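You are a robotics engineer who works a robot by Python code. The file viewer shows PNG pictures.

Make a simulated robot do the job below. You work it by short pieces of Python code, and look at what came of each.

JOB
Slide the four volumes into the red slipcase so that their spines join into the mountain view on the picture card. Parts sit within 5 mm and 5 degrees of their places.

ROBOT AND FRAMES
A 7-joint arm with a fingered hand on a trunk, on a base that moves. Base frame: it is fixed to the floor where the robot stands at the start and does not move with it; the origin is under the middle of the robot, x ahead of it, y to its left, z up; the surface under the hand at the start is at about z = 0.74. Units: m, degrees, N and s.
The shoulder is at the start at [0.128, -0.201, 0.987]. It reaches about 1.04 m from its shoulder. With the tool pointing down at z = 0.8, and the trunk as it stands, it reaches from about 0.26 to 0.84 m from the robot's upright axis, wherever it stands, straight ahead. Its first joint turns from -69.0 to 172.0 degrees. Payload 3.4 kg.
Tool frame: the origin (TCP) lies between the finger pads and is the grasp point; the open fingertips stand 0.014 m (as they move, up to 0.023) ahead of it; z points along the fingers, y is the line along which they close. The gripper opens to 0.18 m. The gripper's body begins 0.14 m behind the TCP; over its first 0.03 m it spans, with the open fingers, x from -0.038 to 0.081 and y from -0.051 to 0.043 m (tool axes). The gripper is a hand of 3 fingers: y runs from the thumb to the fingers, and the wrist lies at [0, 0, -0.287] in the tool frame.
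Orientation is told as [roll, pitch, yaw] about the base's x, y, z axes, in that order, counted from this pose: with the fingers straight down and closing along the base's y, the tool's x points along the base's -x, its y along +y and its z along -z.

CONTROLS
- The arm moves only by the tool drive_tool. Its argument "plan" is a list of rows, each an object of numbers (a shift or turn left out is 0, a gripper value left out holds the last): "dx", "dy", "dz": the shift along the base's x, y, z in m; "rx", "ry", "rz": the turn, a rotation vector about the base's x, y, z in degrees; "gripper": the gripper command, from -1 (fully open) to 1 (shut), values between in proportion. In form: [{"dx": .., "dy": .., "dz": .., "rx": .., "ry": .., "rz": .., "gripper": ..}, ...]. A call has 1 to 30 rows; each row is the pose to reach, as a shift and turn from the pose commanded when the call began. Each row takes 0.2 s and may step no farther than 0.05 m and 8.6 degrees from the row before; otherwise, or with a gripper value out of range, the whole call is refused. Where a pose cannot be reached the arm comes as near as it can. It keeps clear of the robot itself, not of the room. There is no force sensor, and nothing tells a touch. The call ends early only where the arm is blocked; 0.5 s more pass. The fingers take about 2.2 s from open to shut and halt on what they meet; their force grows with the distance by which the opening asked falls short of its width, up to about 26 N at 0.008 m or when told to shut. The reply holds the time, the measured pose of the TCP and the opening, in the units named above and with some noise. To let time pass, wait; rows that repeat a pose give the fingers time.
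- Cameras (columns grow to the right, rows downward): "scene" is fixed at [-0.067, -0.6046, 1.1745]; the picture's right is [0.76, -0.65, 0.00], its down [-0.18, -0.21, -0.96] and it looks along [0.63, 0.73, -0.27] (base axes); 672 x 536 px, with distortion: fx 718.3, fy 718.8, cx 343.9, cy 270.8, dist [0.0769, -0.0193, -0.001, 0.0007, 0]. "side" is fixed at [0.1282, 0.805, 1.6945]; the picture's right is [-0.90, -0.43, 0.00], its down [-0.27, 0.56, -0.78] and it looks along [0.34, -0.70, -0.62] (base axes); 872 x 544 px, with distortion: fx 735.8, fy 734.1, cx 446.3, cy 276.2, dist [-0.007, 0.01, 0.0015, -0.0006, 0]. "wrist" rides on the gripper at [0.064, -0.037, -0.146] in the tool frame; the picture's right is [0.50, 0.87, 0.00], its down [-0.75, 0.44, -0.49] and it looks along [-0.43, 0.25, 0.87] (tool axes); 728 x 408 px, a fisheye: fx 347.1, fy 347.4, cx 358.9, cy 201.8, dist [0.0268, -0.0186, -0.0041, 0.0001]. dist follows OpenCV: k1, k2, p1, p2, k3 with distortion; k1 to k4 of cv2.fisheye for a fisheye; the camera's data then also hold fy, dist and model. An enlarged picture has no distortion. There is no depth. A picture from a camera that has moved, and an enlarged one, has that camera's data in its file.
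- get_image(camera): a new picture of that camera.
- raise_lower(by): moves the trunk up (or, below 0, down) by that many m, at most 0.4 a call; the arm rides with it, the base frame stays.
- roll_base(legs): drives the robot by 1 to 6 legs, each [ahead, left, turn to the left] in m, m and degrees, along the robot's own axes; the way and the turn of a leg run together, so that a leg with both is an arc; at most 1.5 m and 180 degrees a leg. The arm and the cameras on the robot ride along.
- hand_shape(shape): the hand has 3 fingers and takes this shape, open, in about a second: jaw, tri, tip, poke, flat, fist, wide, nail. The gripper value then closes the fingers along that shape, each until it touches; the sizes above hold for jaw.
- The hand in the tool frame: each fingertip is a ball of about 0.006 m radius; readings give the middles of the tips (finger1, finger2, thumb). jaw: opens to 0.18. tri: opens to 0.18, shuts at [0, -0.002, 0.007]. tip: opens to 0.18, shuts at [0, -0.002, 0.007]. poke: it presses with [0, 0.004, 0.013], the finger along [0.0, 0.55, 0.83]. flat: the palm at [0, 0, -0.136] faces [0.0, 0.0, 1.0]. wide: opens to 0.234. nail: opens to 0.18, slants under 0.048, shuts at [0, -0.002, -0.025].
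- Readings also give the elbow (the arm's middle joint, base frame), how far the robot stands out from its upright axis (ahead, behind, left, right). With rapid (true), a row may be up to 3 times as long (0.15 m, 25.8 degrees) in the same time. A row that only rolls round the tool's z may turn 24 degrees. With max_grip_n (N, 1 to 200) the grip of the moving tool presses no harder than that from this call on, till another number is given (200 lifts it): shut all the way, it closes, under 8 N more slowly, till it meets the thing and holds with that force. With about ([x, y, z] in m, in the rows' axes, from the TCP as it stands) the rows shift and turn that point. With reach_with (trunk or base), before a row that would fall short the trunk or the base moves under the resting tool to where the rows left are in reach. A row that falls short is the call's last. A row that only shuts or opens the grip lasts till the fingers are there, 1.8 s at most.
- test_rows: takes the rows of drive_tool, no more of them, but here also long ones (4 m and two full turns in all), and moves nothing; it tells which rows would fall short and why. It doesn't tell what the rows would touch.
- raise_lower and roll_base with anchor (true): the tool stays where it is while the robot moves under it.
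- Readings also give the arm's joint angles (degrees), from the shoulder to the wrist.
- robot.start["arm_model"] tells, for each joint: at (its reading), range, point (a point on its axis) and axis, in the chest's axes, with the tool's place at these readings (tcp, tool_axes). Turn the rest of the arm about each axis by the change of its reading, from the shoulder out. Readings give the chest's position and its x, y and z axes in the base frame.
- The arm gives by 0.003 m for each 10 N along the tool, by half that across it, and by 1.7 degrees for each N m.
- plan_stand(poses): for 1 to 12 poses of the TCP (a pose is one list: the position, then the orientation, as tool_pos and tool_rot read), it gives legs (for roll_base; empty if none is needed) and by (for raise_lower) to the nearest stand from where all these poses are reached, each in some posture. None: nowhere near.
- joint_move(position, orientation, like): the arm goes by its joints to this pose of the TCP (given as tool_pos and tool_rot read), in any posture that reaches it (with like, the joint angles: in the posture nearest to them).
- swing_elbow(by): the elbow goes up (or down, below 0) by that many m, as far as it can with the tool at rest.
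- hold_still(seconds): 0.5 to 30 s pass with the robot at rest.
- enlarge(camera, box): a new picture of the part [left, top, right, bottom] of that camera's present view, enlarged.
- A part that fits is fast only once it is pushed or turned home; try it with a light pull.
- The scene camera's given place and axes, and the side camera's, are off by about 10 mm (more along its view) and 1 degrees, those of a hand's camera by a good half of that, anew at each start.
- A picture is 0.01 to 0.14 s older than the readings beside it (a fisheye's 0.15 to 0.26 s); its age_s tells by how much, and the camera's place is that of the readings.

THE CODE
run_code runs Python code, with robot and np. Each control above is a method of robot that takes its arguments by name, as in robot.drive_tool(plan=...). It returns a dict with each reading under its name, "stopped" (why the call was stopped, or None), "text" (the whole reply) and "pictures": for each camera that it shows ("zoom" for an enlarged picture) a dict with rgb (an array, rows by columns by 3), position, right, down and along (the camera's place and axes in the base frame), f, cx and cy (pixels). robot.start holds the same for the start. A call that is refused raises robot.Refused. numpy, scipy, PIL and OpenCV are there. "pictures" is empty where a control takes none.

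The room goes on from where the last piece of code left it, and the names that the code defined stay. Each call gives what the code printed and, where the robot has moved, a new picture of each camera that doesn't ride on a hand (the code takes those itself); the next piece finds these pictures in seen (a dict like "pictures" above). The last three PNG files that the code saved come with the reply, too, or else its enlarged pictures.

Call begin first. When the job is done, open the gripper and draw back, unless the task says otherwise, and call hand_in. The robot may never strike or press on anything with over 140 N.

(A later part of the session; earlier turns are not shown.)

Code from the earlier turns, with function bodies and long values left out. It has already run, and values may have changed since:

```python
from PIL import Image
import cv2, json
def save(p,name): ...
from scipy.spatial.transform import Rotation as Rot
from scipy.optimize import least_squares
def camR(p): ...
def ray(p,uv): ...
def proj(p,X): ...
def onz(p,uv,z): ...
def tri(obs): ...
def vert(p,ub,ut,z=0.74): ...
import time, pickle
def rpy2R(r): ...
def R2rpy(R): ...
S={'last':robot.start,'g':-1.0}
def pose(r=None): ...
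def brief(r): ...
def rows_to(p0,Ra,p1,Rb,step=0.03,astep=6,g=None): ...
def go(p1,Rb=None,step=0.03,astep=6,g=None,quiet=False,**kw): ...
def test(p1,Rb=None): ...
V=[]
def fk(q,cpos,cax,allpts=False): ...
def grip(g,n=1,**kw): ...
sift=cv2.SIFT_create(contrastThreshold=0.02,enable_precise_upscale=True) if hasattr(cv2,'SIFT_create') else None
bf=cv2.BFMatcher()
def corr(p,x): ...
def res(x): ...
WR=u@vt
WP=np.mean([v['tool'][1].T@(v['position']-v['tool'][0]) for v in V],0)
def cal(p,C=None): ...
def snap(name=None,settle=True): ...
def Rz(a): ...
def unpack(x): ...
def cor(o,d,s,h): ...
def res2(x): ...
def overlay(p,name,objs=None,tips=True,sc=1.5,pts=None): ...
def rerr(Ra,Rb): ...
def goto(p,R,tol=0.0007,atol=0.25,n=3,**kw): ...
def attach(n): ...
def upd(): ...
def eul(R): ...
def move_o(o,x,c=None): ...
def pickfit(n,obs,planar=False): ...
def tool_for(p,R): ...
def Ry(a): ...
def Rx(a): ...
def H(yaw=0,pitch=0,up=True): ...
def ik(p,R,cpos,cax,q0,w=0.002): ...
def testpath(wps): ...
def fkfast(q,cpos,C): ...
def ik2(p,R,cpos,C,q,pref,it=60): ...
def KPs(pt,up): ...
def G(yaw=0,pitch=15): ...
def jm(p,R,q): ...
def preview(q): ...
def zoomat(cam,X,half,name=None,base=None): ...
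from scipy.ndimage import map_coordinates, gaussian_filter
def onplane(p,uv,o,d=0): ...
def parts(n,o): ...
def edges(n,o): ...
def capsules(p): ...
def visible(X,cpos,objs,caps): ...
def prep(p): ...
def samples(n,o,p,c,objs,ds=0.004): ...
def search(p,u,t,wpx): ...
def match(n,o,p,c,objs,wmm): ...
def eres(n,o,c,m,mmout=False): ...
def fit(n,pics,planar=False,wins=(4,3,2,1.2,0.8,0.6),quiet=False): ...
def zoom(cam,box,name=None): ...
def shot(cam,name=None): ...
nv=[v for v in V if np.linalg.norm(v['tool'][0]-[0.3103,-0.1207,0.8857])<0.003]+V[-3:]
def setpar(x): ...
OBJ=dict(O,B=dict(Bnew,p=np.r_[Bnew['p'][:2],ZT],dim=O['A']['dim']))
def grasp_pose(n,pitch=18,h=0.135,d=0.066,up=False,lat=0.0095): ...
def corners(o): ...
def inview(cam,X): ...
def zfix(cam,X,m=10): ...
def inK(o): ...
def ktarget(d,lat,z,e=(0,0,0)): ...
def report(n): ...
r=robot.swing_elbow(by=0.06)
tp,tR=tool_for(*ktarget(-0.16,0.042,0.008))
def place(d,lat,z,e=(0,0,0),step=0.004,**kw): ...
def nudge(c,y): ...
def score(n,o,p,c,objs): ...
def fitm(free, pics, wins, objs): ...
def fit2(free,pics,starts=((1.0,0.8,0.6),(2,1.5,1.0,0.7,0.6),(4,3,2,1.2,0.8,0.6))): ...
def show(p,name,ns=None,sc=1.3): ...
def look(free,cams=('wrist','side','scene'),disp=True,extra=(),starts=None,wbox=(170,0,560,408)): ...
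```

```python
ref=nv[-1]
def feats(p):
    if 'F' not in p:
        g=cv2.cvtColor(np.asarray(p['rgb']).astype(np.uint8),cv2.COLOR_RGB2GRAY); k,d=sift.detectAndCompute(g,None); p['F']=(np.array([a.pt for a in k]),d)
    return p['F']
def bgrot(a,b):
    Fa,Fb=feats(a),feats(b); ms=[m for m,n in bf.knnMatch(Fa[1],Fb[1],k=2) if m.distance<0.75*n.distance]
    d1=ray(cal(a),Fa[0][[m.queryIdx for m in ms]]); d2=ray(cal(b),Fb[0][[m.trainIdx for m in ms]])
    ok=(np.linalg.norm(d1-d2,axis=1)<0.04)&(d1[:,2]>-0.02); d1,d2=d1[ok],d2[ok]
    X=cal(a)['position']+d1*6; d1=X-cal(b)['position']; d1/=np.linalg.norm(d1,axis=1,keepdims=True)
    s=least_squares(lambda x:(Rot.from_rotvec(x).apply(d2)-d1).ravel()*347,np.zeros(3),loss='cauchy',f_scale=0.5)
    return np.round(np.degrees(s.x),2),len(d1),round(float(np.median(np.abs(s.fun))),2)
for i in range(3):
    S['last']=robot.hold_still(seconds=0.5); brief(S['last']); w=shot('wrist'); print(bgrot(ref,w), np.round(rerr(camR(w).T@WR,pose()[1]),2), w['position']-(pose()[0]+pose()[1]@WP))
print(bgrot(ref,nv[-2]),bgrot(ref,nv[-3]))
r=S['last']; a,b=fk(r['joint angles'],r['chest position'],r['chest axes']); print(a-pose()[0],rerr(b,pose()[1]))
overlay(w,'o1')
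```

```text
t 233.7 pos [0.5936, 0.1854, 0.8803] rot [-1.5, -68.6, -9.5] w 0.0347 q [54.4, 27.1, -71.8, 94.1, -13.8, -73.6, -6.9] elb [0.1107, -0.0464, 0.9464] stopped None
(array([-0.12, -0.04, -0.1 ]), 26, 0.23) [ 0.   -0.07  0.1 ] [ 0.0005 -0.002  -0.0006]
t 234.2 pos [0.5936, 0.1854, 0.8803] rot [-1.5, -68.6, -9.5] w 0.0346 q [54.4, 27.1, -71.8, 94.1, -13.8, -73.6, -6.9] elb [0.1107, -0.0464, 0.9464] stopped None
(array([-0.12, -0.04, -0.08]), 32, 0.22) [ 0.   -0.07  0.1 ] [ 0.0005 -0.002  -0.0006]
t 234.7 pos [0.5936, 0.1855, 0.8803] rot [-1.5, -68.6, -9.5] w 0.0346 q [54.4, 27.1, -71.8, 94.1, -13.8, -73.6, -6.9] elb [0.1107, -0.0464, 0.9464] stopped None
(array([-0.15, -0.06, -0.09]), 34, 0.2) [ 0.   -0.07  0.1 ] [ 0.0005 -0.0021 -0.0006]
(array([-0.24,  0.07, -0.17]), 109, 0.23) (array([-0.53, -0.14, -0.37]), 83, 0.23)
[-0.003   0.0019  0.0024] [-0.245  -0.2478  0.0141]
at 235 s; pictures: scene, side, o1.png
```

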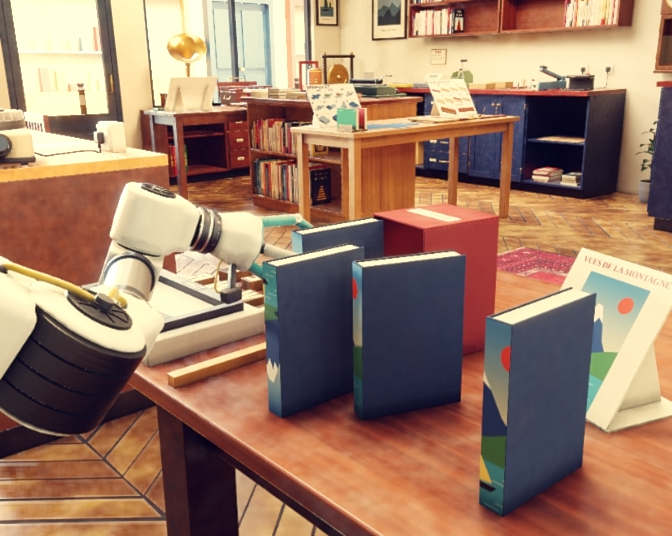

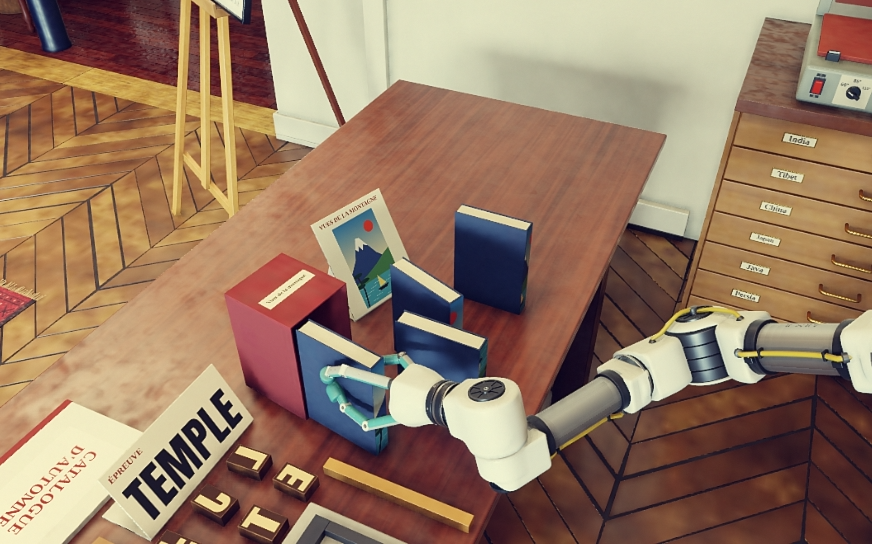

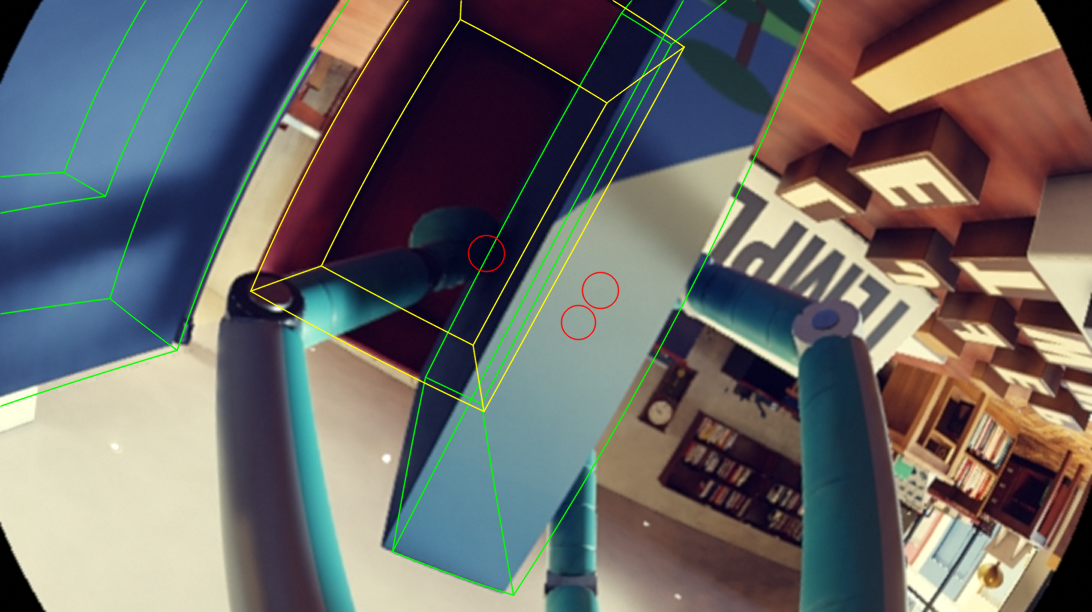

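```python
for v in V+[w]:
    tp_,tR_=v['tool']; print(np.round((v['position']-(tp_+tR_@WP))*1e3,1),np.round(rerr(camR(v).T@WR,tR_),2))
```

```text
[-0.8  0.7  0.8] [-0.04  0.05  0.01]
[-0.5  0.   0.8] [-0.07  0.05 -0.04]
[-0.8  0.5 -0.6] [ 0.04  0.07 -0.  ]
[ 1.2  1.1 -0.2] [-0.09 -0.01  0.03]
[0.2 0.7 0.4] [-0.01  0.03  0.02]
[ 0.4 -1.3 -0.2] [-0.02 -0.04  0.13]
[-0.5  0.1 -0.7] [ 0.04 -0.11 -0.11]
[-0.2 -0.5 -0.9] [0.1  0.01 0.02]
[1.  1.1 0.8] [ 0.03 -0.09 -0.01]
[1.2 0.9 0.7] [-0.1  -0.02 -0.07]
[ 1.4 -0.6 -0.2] [ 0.05  0.08 -0.  ]
[ 0.7  0.2 -0.1] [ 0.05 -0.07 -0.06]
[ 0.8  1.  -0.1] [-0.05  0.12  0.08]
[-0.5  1.   0.3] [-0.11 -0.04  0.03]
[-0.5  1.   0.3] [-0.09 -0.03  0.03]
[ 1.4  1.  -0.1] [-0.03 -0.1   0.18]
[1.5 1.  0.5] [ 0.01 -0.06  0.02]
[0.9 1.7 1.5] [-0.14 -0.02  0.19]
[ 0.6  0.6 -0.9] [ 0.03 -0.01  0.09]
[-1.3 -0.  -0.2] [ 0.02 -0.16  0.14]
[ 2.2  1.3 -0.8] [-0.05  0.03  0.05]
[ 0.1  0.6 -1.6] [ 0.12 -0.11  0.03]
[-0.4  0.3 -0.1] [-0.06  0.01  0.01]
[ 0.6 -1.1 -1.8] [-0.   -0.08 -0.07]
[-0.4  0.8 -0.7] [0.01 0.04 0.29]
[-0.   0.2 -0.9] [-0.09  0.1  -0.13]
[ 0.1  0.6 -1.4] [ 0.09 -0.11  0.07]
[ 1.4  1.7 -0.9] [-0.07  0.12 -0.21]
[1.6 0.8 0.3] [-0.06 -0.11  0.16]
[ 1.3  0.  -0.6] [ 0.01 -0.01  0.14]
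[ 0.5 -2.1 -0.6] [ 0.   -0.07  0.1 ]
at 235 s; pictures: none, as the robot has not moved
```

```python
_cal=cal
def cal(p,C=None):
    q=_cal(p,C)
    if p['cam']=='wrist':
        tp_,tR_=p['tool']; q['position']=q['position']+0.5*((tp_+tR_@WP)-np.array(p['position']))
    return q
import inspect
S['refs']=['K']
def fitm(free,pics,wins,objs):
    objs=dict(objs); base=[cal(p) for p in pics]; y=np.zeros(6)
    def full(x,pl): return np.array([x[0],x[1],0,0,0,x[2]]) if pl else x
    def cams(y): return [nudge(c,y) if p['cam']=='wrist' else c for p,c in zip(pics,base)]
    for wmm in wins:
        cs=cams(y); ms=[]
        for i,(p,c) in enumerate(zip(pics,cs)):
            for n in objs:
                if n in free or (p['cam']=='wrist' and n in S['refs']):
                    m=match(n,objs[n],p,c,objs,wmm if (n!='K' or S.get('Kwide') or p['cam']=='wrist') else min(wmm,1.0))
                    if m: ms.append((i,n,m))
        def up(x):
            O=dict(objs); k=6
            for n,pl in free.items(): m=3 if pl else 6; O[n]=move_o(objs[n],full(x[k:k+m],pl)); k+=m
            return O
        def f(x):
            O=up(x); cs=cams(x[:6]); r=np.concatenate([eres(n,O[n],cs[i],m) for i,n,m in ms]); a=max(1,wmm)
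            r=np.sign(r)*a*np.sqrt(np.log1p((r/a)**2))
            return np.r_[r,x[:3]/0.00015,x[3:6]/0.0004,x[6:]*200]
        s=least_squares(f,np.r_[y,np.zeros(sum(3 if pl else 6 for pl in free.values()))],x_scale=0.002,max_nfev=8); y=s.x[:6]; objs=up(s.x)
    cs=cams(y); sc=np.array([score(n,objs[n],p,c,objs) for p,c in zip(pics,cs) for n in free])
    return objs,y,float(sc[:,0].sum()/max(1,sc[:,1].sum())),cs
ps=look({'A':False,'K':True},disp=False); report('A')
sav=dict(OBJ)
fit2({'A':False,'K':True},ps[1:]); report('A')
OBJ.update(sav)
for i,p in enumerate(ps): show(p,'o%d'%(i+1),sc=1.15)
```

```text
A [0.5297 0.1861 0.7418] [-0.33 -1.07 -8.  ] moved [0.3 0.2 0. ]
K [0.6628 0.1241 0.7395] [ 0.    0.   -8.62] moved [0.1 0.  0. ]
scores [6.005, 6.008, 6.008] cam [ 0.3  0.5 -0.1] [-0.04 -0.01  0.02]
A in case: p [-140.9   41.4    2.3] rpy [-0.33 -1.07  0.62]
   fore L bot [-1.6 57.5  4.8]   fore L top [ -5.3  58.6 204.3]   fore R bot [-1.3 28.2  5. ]   fore R top [ -5.   29.3 204.5]   spine L bot [-141.1   56.     2.2]   spine L top [-144.8   57.1  201.7]
A [0.5298 0.186  0.7417] [-0.37 -1.1  -7.98] moved [ 0.1 -0.  -0. ]
K [0.6628 0.1241 0.7395] [ 0.    0.   -8.61] moved [-0. -0.  0.]
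scores [6.058, 6.061, 6.064] cam [0. 0. 0.] [0. 0. 0.]
A in case: p [-140.8   41.3    2.3] rpy [-0.37 -1.1   0.63]
   fore L bot [-1.5 57.5  4.8]   fore L top [ -5.3  58.8 204.3]   fore R bot [-1.2 28.2  5. ]   fore R top [ -5.   29.4 204.5]   spine L bot [-141.    56.     2.2]   spine L top [-144.8   57.2  201.6]
at 235 s; pictures: scene, side, o1.png, o2.png, o3.png
```

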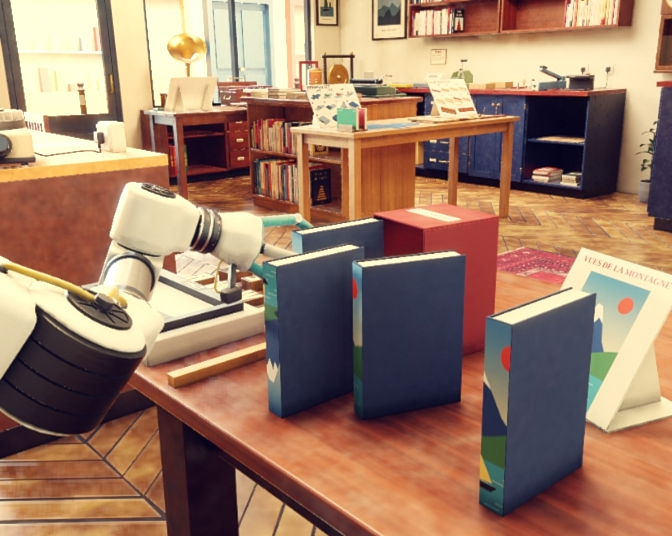

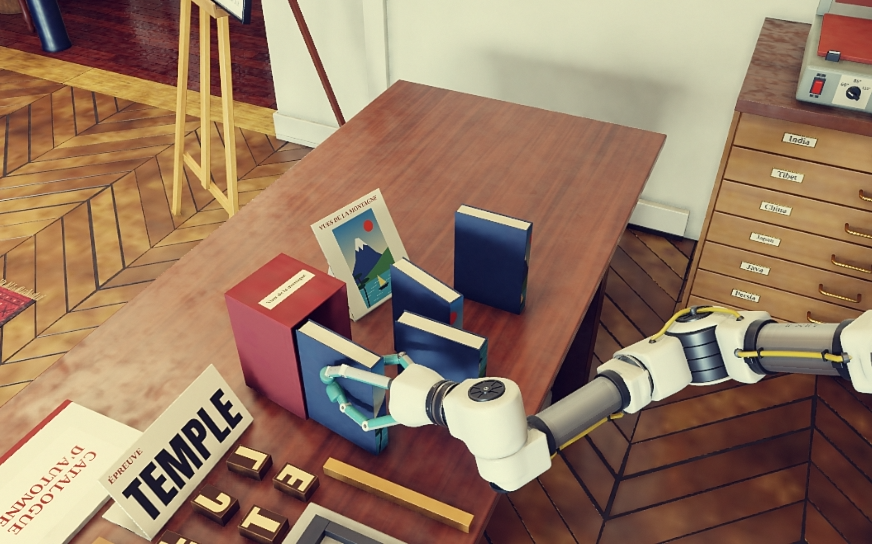

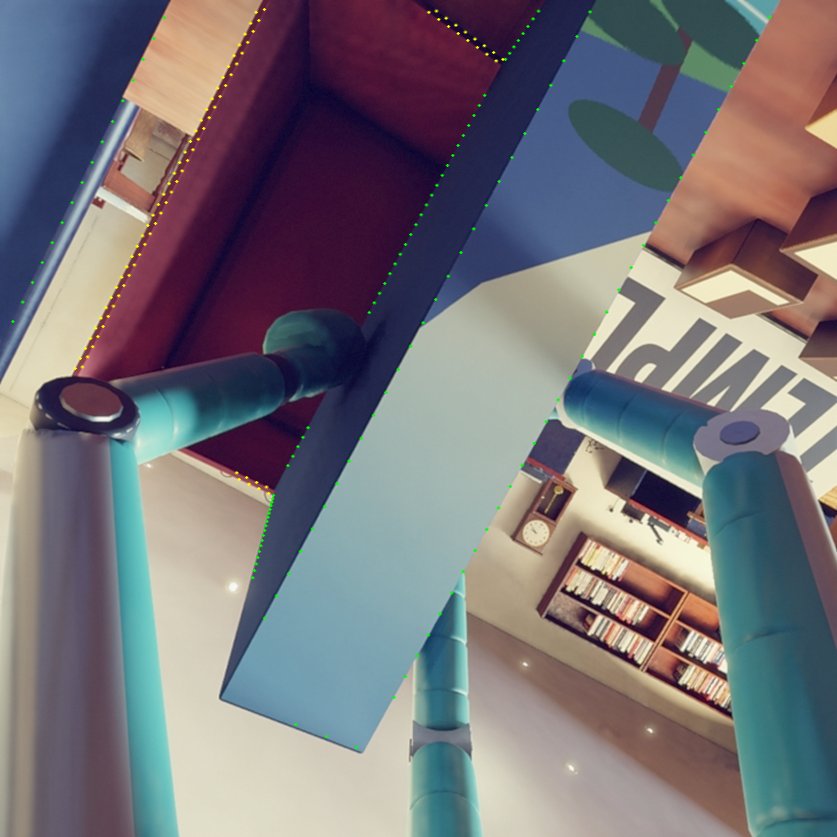

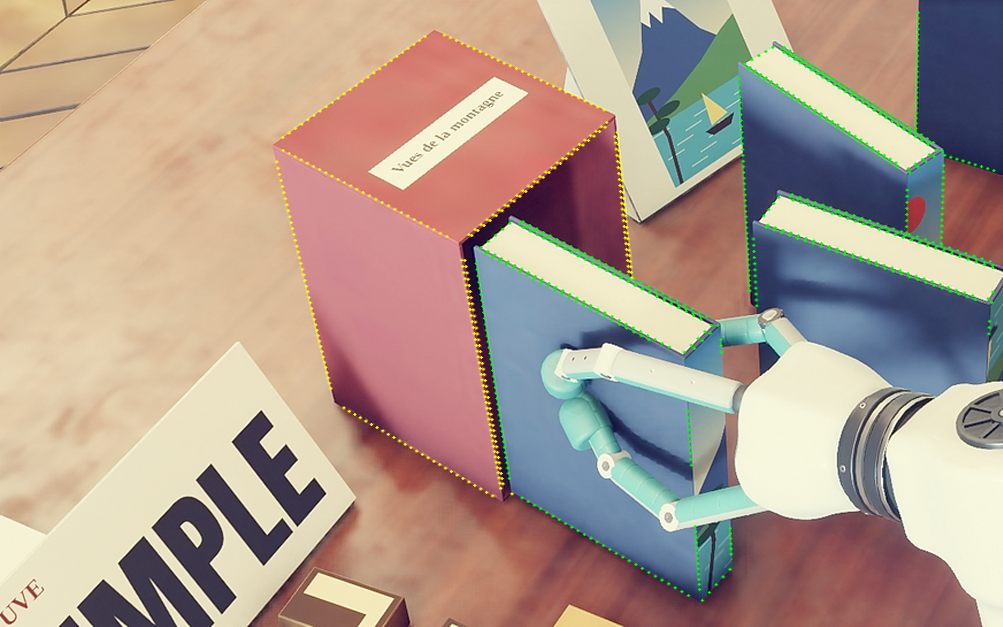

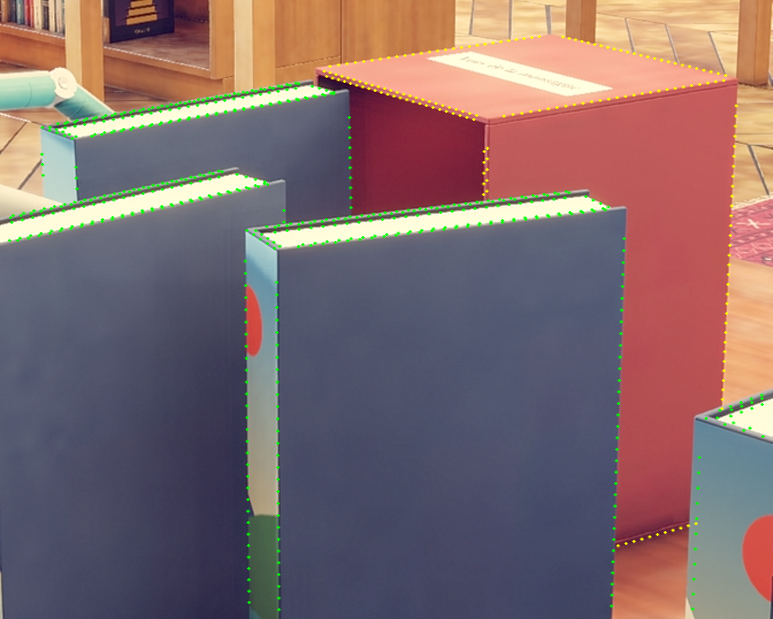

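```python
attach('A')
place(-0.12,0.0432,0.0037,(0,-0.2,0),step=0.003)
ps=look({'A':False,'K':True}); report('A')
```

```text
t 237.3 pos [0.6164, 0.1819, 0.8807] rot [0.0, -67.8, -11.4] w 0.0338 q [56.0, 25.6, -70.9, 89.8, -11.6, -71.3, -7.6] elb [0.1225, -0.0383, 0.9535] stopped None
A [0.5513 0.1825 0.7423] [-0.91 -0.58 -8.31] moved [ 0.2  0.2 -0.4]
K [0.6628 0.1241 0.7395] [ 0.    0.   -8.61] moved [-0. -0.  0.]
scores [5.704, 5.671, 5.788] cam [ 0.4  0.2 -0.3] [-0.08  0.02 -0.  ]
A in case: p [-119.    41.1    2.8] rpy [-0.91 -0.58  0.3 ]
   fore L bot [20.5 56.5  4. ]   fore L top [ 18.5  59.6 203.4]   fore R bot [20.6 27.1  4.4]   fore R top [ 18.6  30.3 203.9]   spine L bot [-119.    55.7    2.5]   spine L top [-121.1   58.9  202. ]
at 238 s; pictures: scene, side, o1.png, o2.png, o3.png
```

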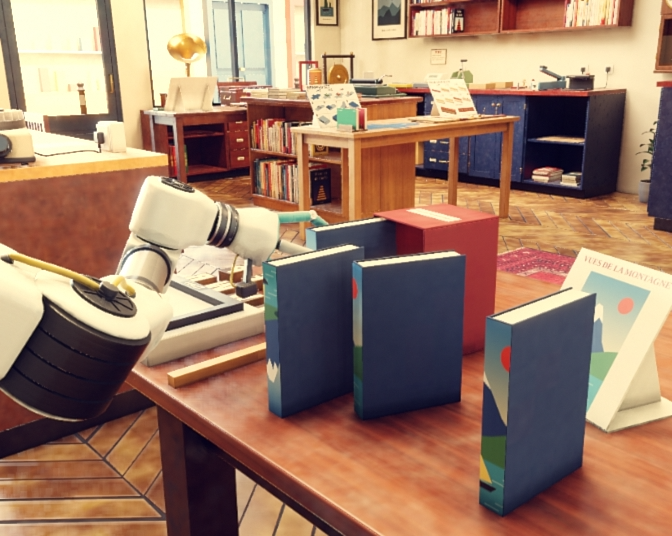

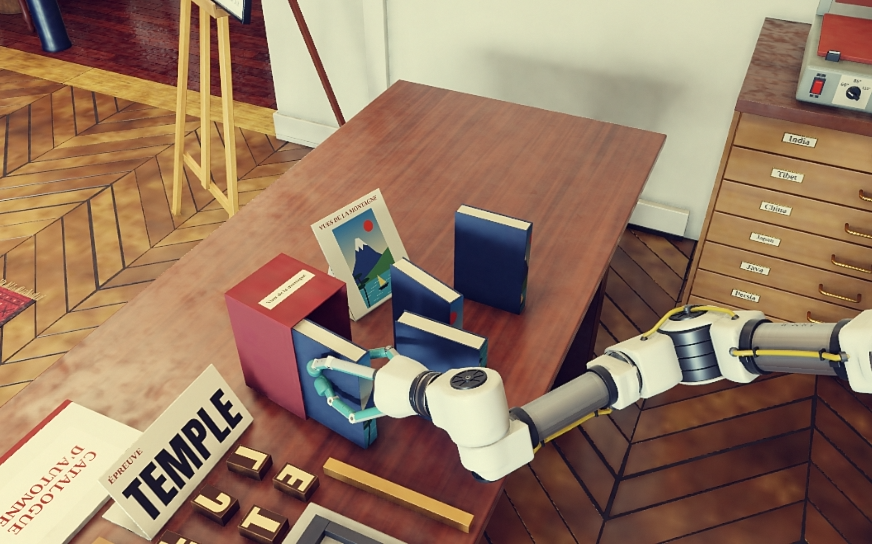

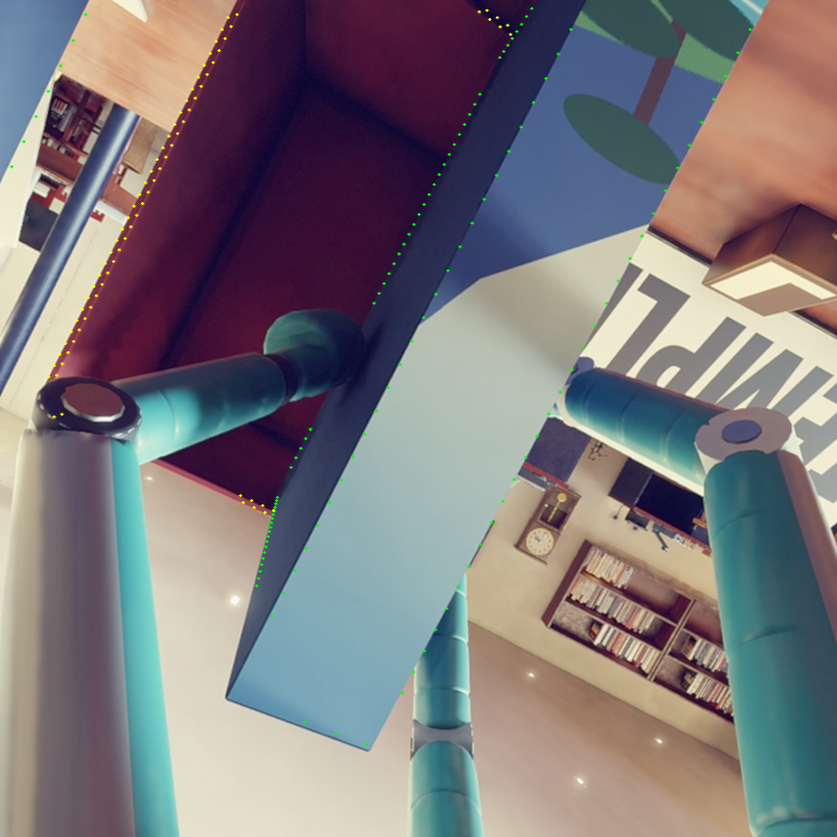

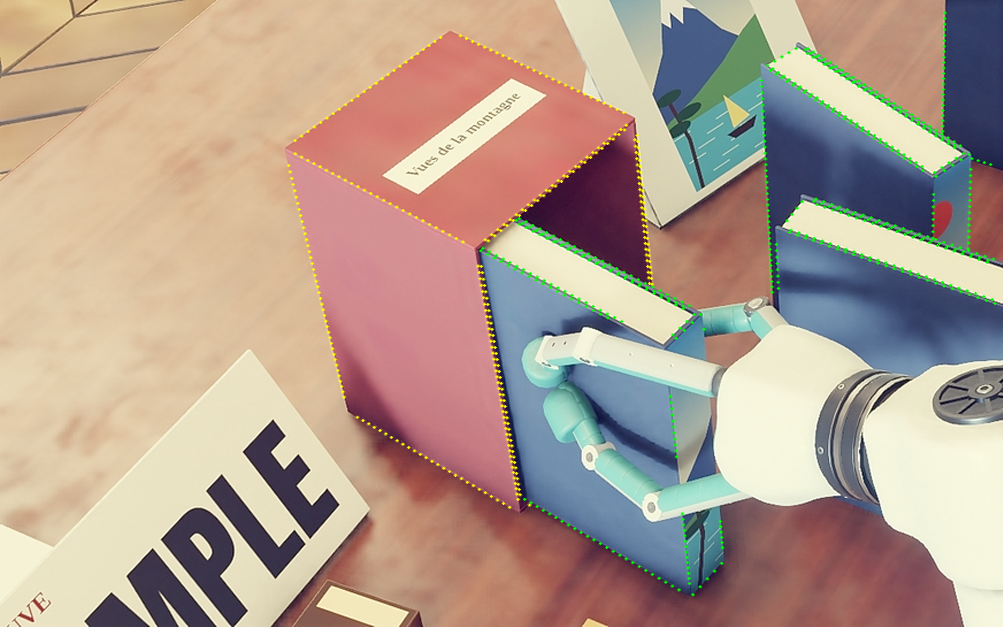

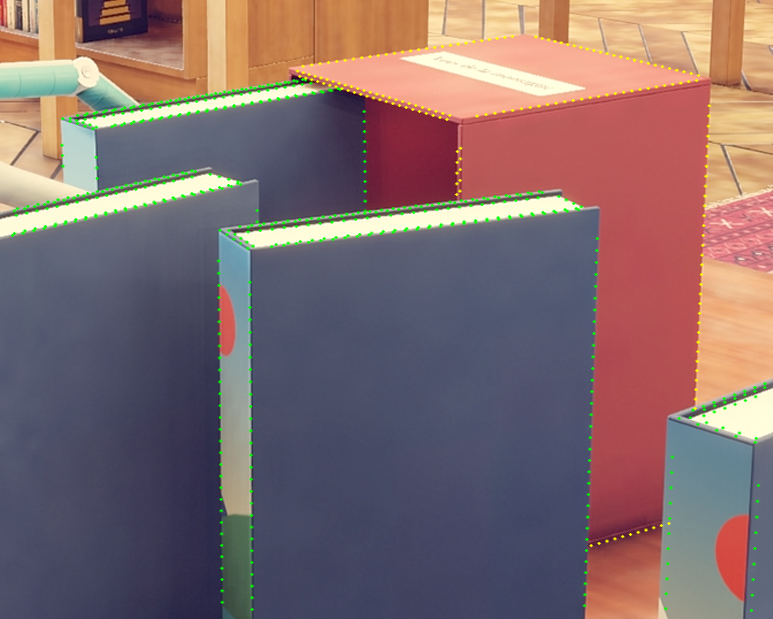

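```python
place(-0.101,0.0455,0.0033,(0,-0.2,0),step=0.003)
ps=look({'A':False,'K':True}); report('A')
```

```text
t 239.8 pos [0.6348, 0.1812, 0.8818] rot [1.4, -66.9, -13.2] w 0.0341 q [58.1, 24.2, -71.3, 86.0, -9.5, -69.8, -7.3] elb [0.1301, -0.0325, 0.9606] stopped None
A [0.569  0.1866 0.7424] [ 0.1  0.  -9.9] moved [ 0.4  0.5 -1.5]
K [0.6628 0.1241 0.7395] [ 0.    0.   -8.57] moved [-0. -0. -0.]
scores [5.062, 5.849, 5.849] cam [ 0.6  0.7 -0.6] [-0.    0.05  0.04]
A in case: p [-102.1   47.8    3. ] rpy [ 0.1   0.   -1.32]
   fore L bot [37.8 59.3  3. ]   fore L top [ 37.8  58.9 202.5]   fore R bot [37.1 29.9  2.9]   fore R top [ 37.1  29.6 202.4]   spine L bot [-101.7   62.5    3. ]   spine L top [-101.7   62.1  202.5]
at 240 s; pictures: scene, side, o1.png, o2.png, o3.png
```

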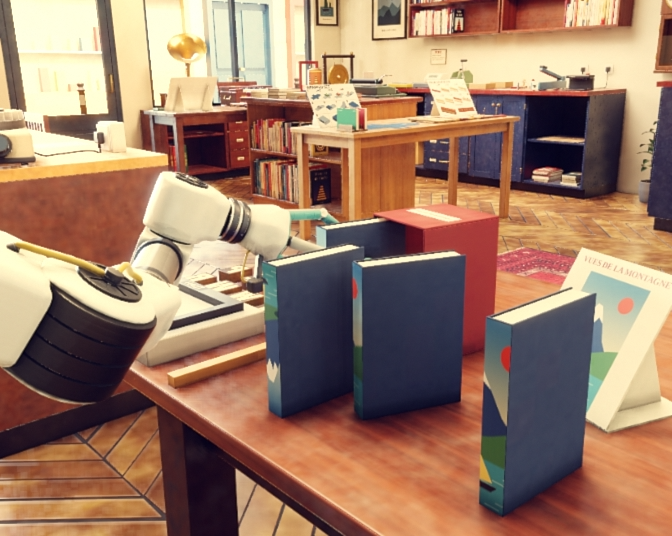

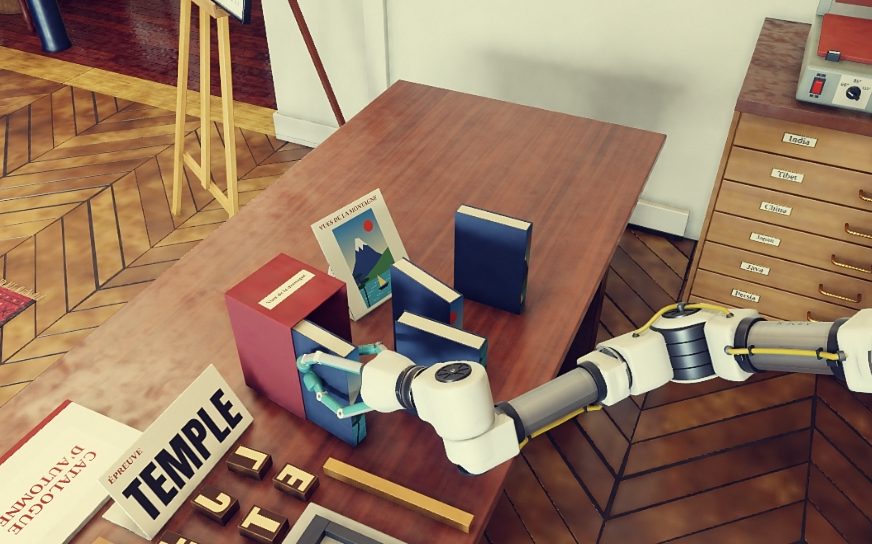

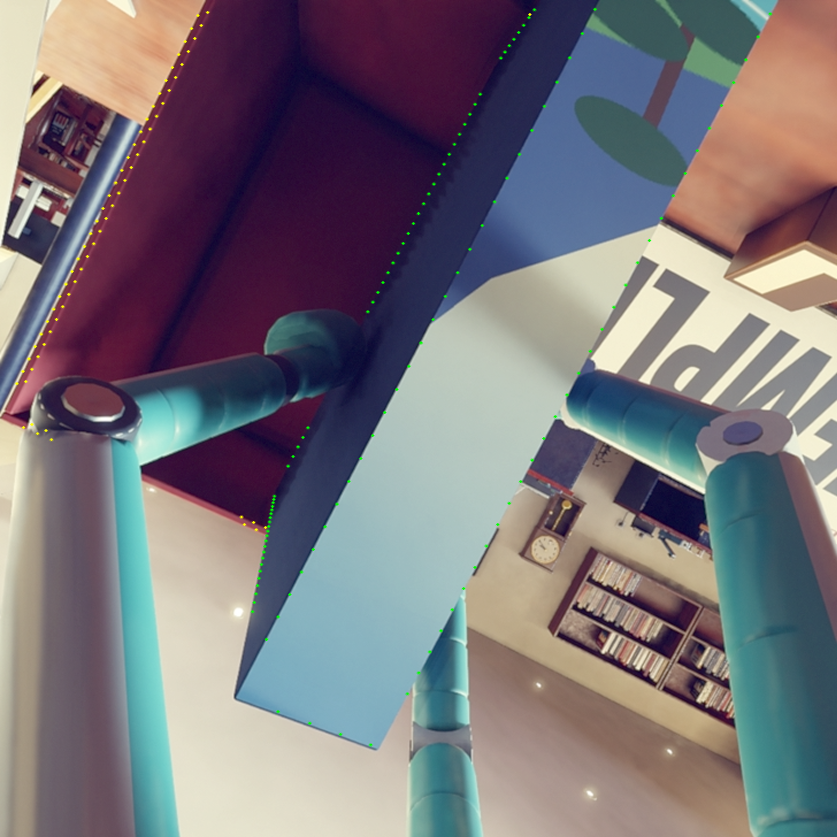

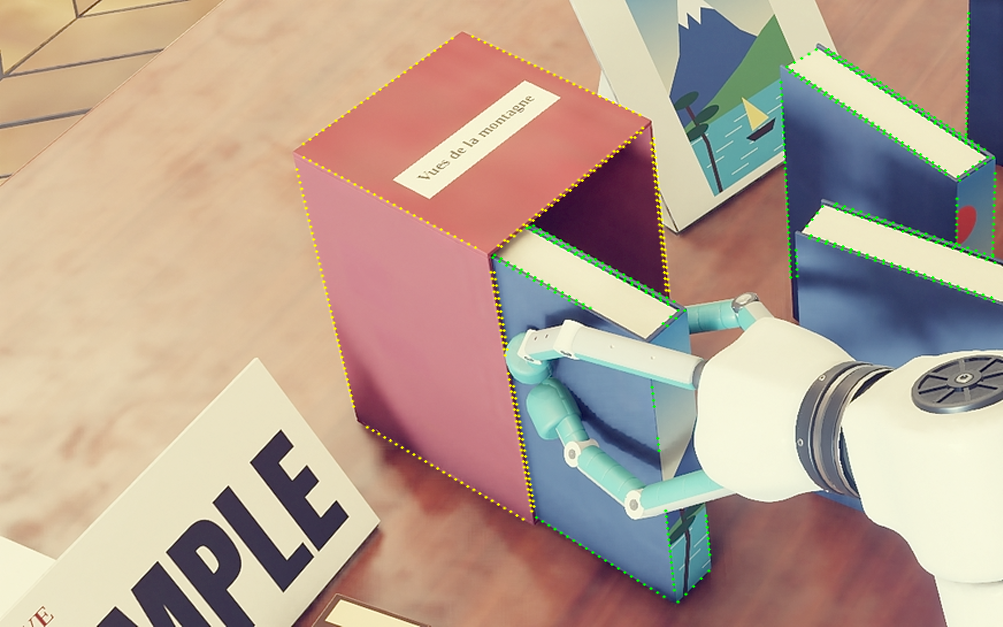

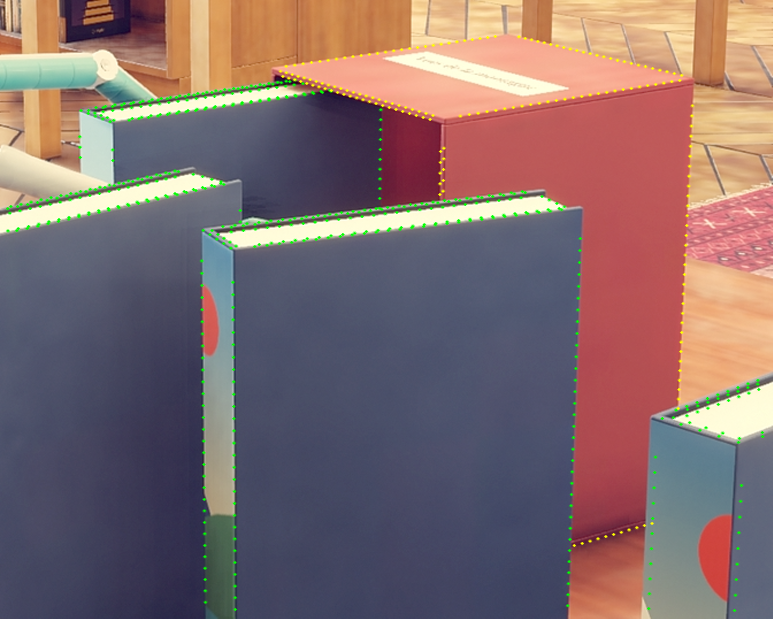

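```python
place(-0.102,0.0455,0.0022,(0,-0.2,0.3),step=0.002)
ps=look({'A':False,'K':True},disp=False); report('A')
for g in [0.56,0.5,0.44,0.38]: grip(g,n=2)
S['held']=None
tp,tR=pose(); ax=OBJ['K']['R'][:,0]
go(tp-ax*0.015,tR,step=0.005); grip(0.2)
go(tp-ax*0.105,tR,step=0.015)
ps=look({'A':False,'K':True}); report('A')
```

```text
t 241.3 pos [0.6343, 0.1815, 0.8802] rot [1.8, -67.3, -11.7] w 0.0349 q [57.7, 25.5, -71.3, 86.9, -9.6, -67.7, -7.5] elb [0.127, -0.0363, 0.9609] stopped None
A [0.5691 0.185  0.7414] [ 0.03 -0.53 -8.7 ] moved [-0.5 -0.4  1.2]
K [0.6628 0.1241 0.7395] [ 0.    0.   -8.61] moved [ 0. -0.  0.]
scores [5.872, 5.866, 5.866] cam [ 0.7 -0.3 -0.2] [-0.02  0.01  0.  ]
A in case: p [-101.8   46.2    1.9] rpy [ 0.03 -0.53 -0.09]
   fore L bot [37.7 60.6  3.2]   fore L top [ 35.9  60.5 202.7]   fore R bot [37.7 31.3  3.2]   fore R top [ 35.8  31.2 202.7]   spine L bot [-101.8   60.9    1.9]   spine L top [-103.7   60.7  201.4]
g 0.56 w 0.0385 tips [[0.0089, 0.0134, 0.0035], [-0.0082, 0.0147, 0.0041], [-0.0002, -0.0295, 0.0067]] pos [0.6346, 0.1813, 0.8806] rot [1.8, -67.4, -11.7] None
g 0.5 w 0.0452 tips [[0.0234, 0.0133, 0.0072], [-0.0224, 0.0156, 0.0067], [-0.0001, -0.028, 0.0067]] pos [0.6353, 0.1809, 0.8797] rot [1.8, -67.4, -11.7] None
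g 0.44 w 0.0504 tips [[0.0272, 0.016, 0.0073], [-0.0273, 0.0154, 0.007], [0.001, -0.0308, 0.0071]] pos [0.6353, 0.1809, 0.8799] rot [1.8, -67.4, -11.7] None
g 0.38 w 0.0561 tips [[0.03, 0.0171, 0.0075], [-0.0304, 0.0167, 0.0069], [0.0005, -0.034, 0.0069]] pos [0.6353, 0.1809, 0.8799] rot [1.8, -67.4, -11.7] None
t 247.3 pos [0.6195, 0.1824, 0.8797] rot [1.7, -67.3, -11.9] w 0.0561 q [56.6, 26.3, -71.2, 89.7, -10.4, -69.3, -7.4] elb [0.1235, -0.0435, 0.9573] stopped None
g 0.2 w 0.0714 tips [[0.0354, 0.0208, 0.0065], [-0.0362, 0.0209, 0.0072], [0.0001, -0.0412, 0.0069]] pos [0.6194, 0.1825, 0.8794] rot [1.9, -67.4, -11.7] None
t 249.7 pos [0.5326, 0.1975, 0.8808] rot [1.9, -67.5, -11.8] w 0.0715 q [51.0, 29.9, -72.4, 105.7, -14.7, -80.7, -6.5] elb [0.0907, -0.0647, 0.9329] stopped None
A [0.5696 0.1843 0.7394] [-0.04 -1.66 -8.55] moved [-1.4 -0.1 -0.6]
K [0.6629 0.1241 0.7395] [ 0.    0.   -8.61] moved [ 0.1 -0.   0. ]
scores [5.718, 5.737, 5.737] cam [0.3 0.  0.3] [-0.01 -0.05  0.01]
A in case: p [-101.3   45.6   -0. ] rpy [-0.04 -1.66  0.07]
   fore L bot [38.2 60.4  4. ]   fore L top [ 32.4  60.5 203.4]   fore R bot [38.2 31.1  4. ]   fore R top [ 32.4  31.2 203.4]   spine L bot [-101.3   60.2   -0. ]   spine L top [-107.1   60.4  199.4]
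at 250 s; pictures: scene, side, o1.png, o2.png, o3.png
```

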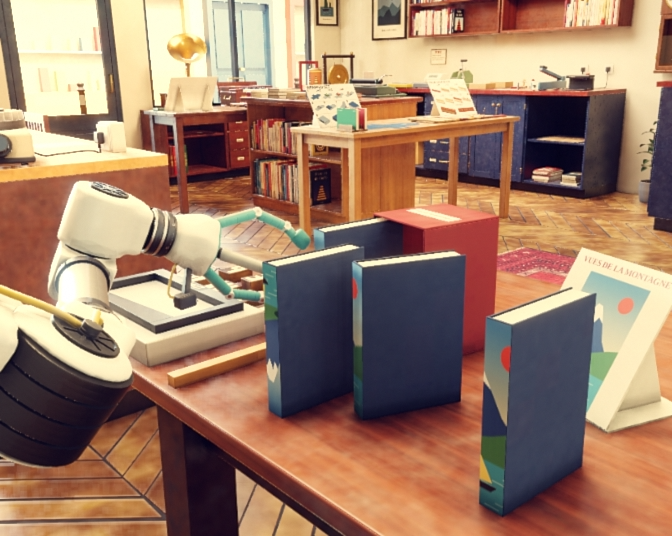

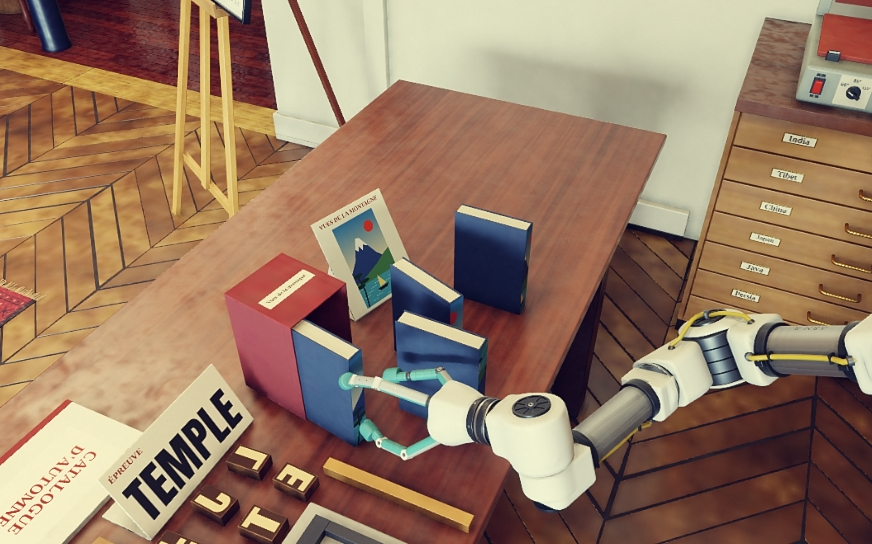

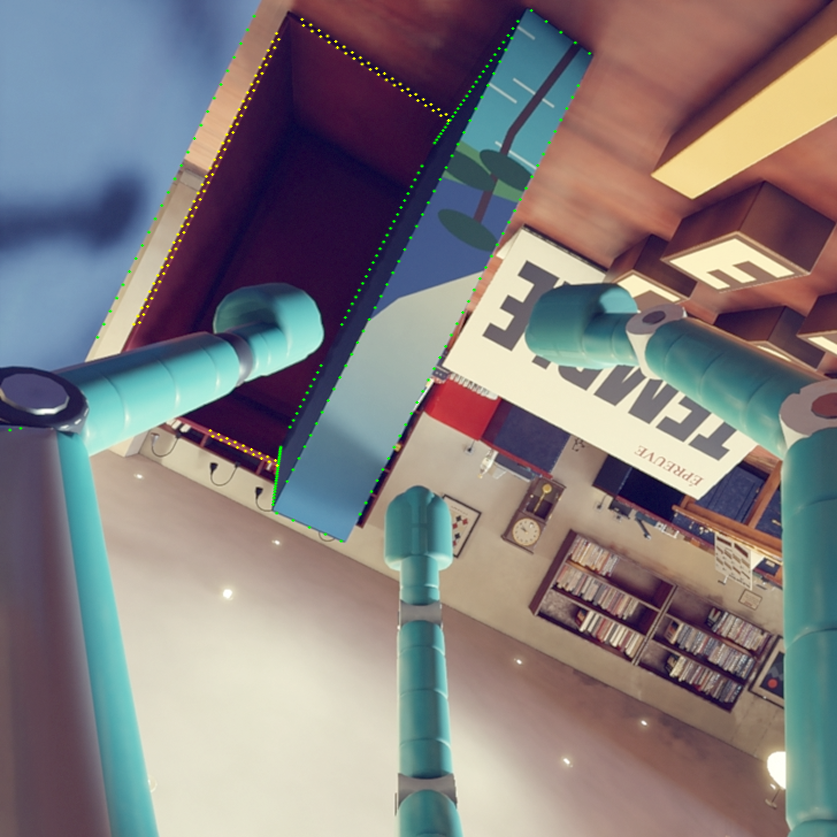

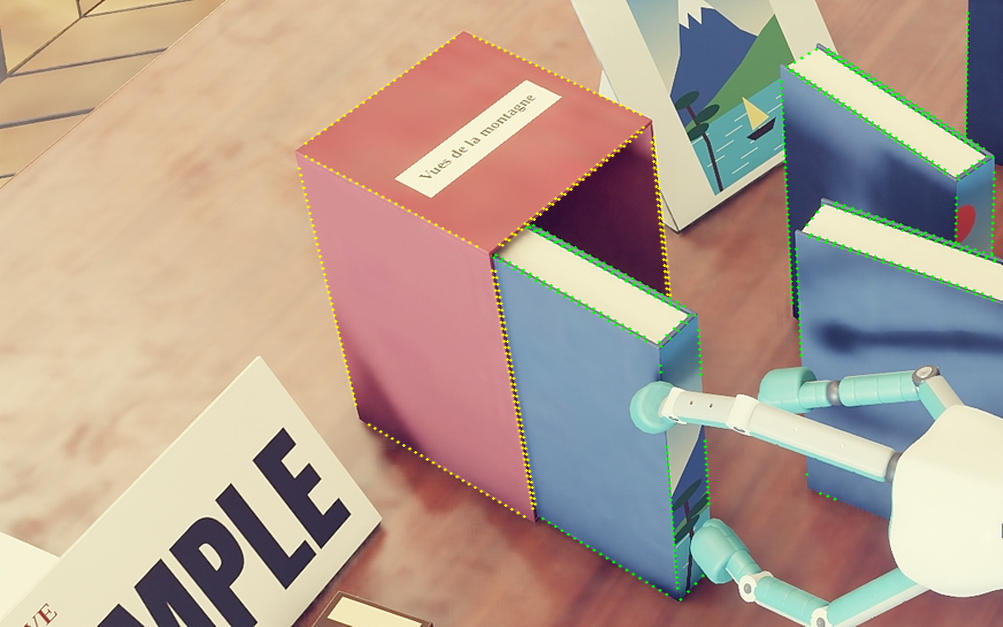

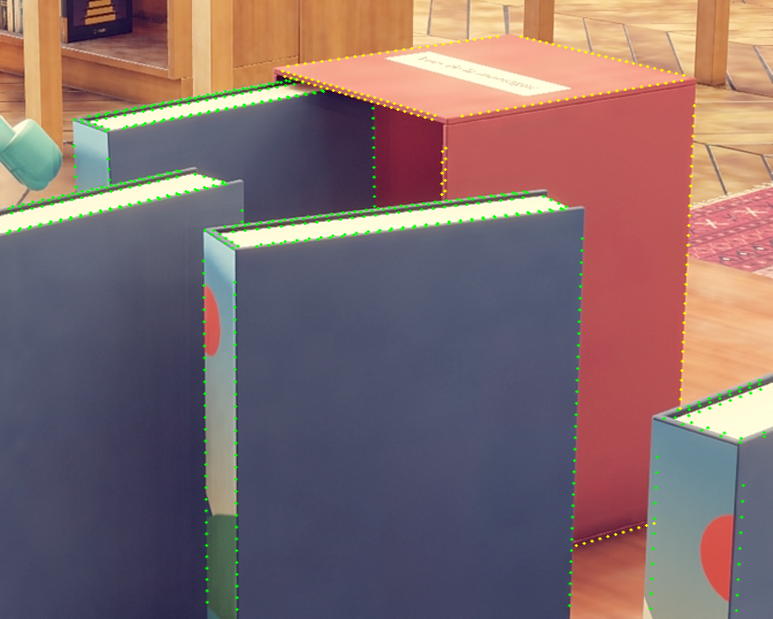

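```python
def kp(d,lat,z): K=OBJ['K']; return K['p']+K['R']@np.array([d,lat,z])
def kyaw(): return eul(OBJ['K']['R'])[2]
def PR(dy=1.0,pitch=20): return G(kyaw()+dy,pitch)@Rz(-30)
grip(0.95,n=2)
print(testpath([(kp(-0.132,0.0445,0.07),PR()),(kp(-0.018,0.0445,0.07),PR())]))
go(kp(-0.135,0.0445,0.07),PR(),step=0.012,astep=5)
goto(kp(-0.126,0.0445,0.07),PR(),tol=0.0012,atol=0.6)
ps=look({'A':False,'K':True},starts=((1.0,0.8,0.6),))
overlay(shot('wrist'),'o3')
print(S['last']['fingertips'])
```

```text
g 0.95 w 0.005 tips [[0.005, 0.0016, 0.0059], [-0.0057, 0.0021, 0.0059], [-0.0003, -0.0062, 0.0061]] pos [0.5327, 0.1975, 0.8804] rot [1.8, -67.4, -11.8] None
every row is in reach
t 254.2 pos [0.5348, 0.1876, 0.8108] rot [-54.4, -54.4, 52.0] w 0.0059 q [53.3, 33.5, -85.3, 98.2, -21.0, -72.4, -22.5] elb [0.0876, -0.0811, 0.9457] stopped None
t 254.9 pos [0.5447, 0.186, 0.8091] rot [-54.3, -54.4, 52.0] w 0.0059 q [53.7, 33.1, -85.0, 96.4, -20.5, -70.9, -22.5] elb [0.0929, -0.0833, 0.9474] stopped None
A [0.5696 0.1844 0.7394] [ 0.01 -1.68 -8.54] moved [-0.  0.  0.]
K [0.6629 0.1241 0.7395] [ 0.    0.   -8.61] moved [ 0. -0.  0.]
scores [5.806] cam [ 0.4 -0.  -0.2] [-0.02  0.02  0.  ]
[[0.0076, 0.0032, 0.0068], [-0.007, 0.004, 0.0073], [0.0001, -0.0086, 0.0067]]
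at 255 s; pictures: scene, side, o1.png, o2.png, o3.png
```

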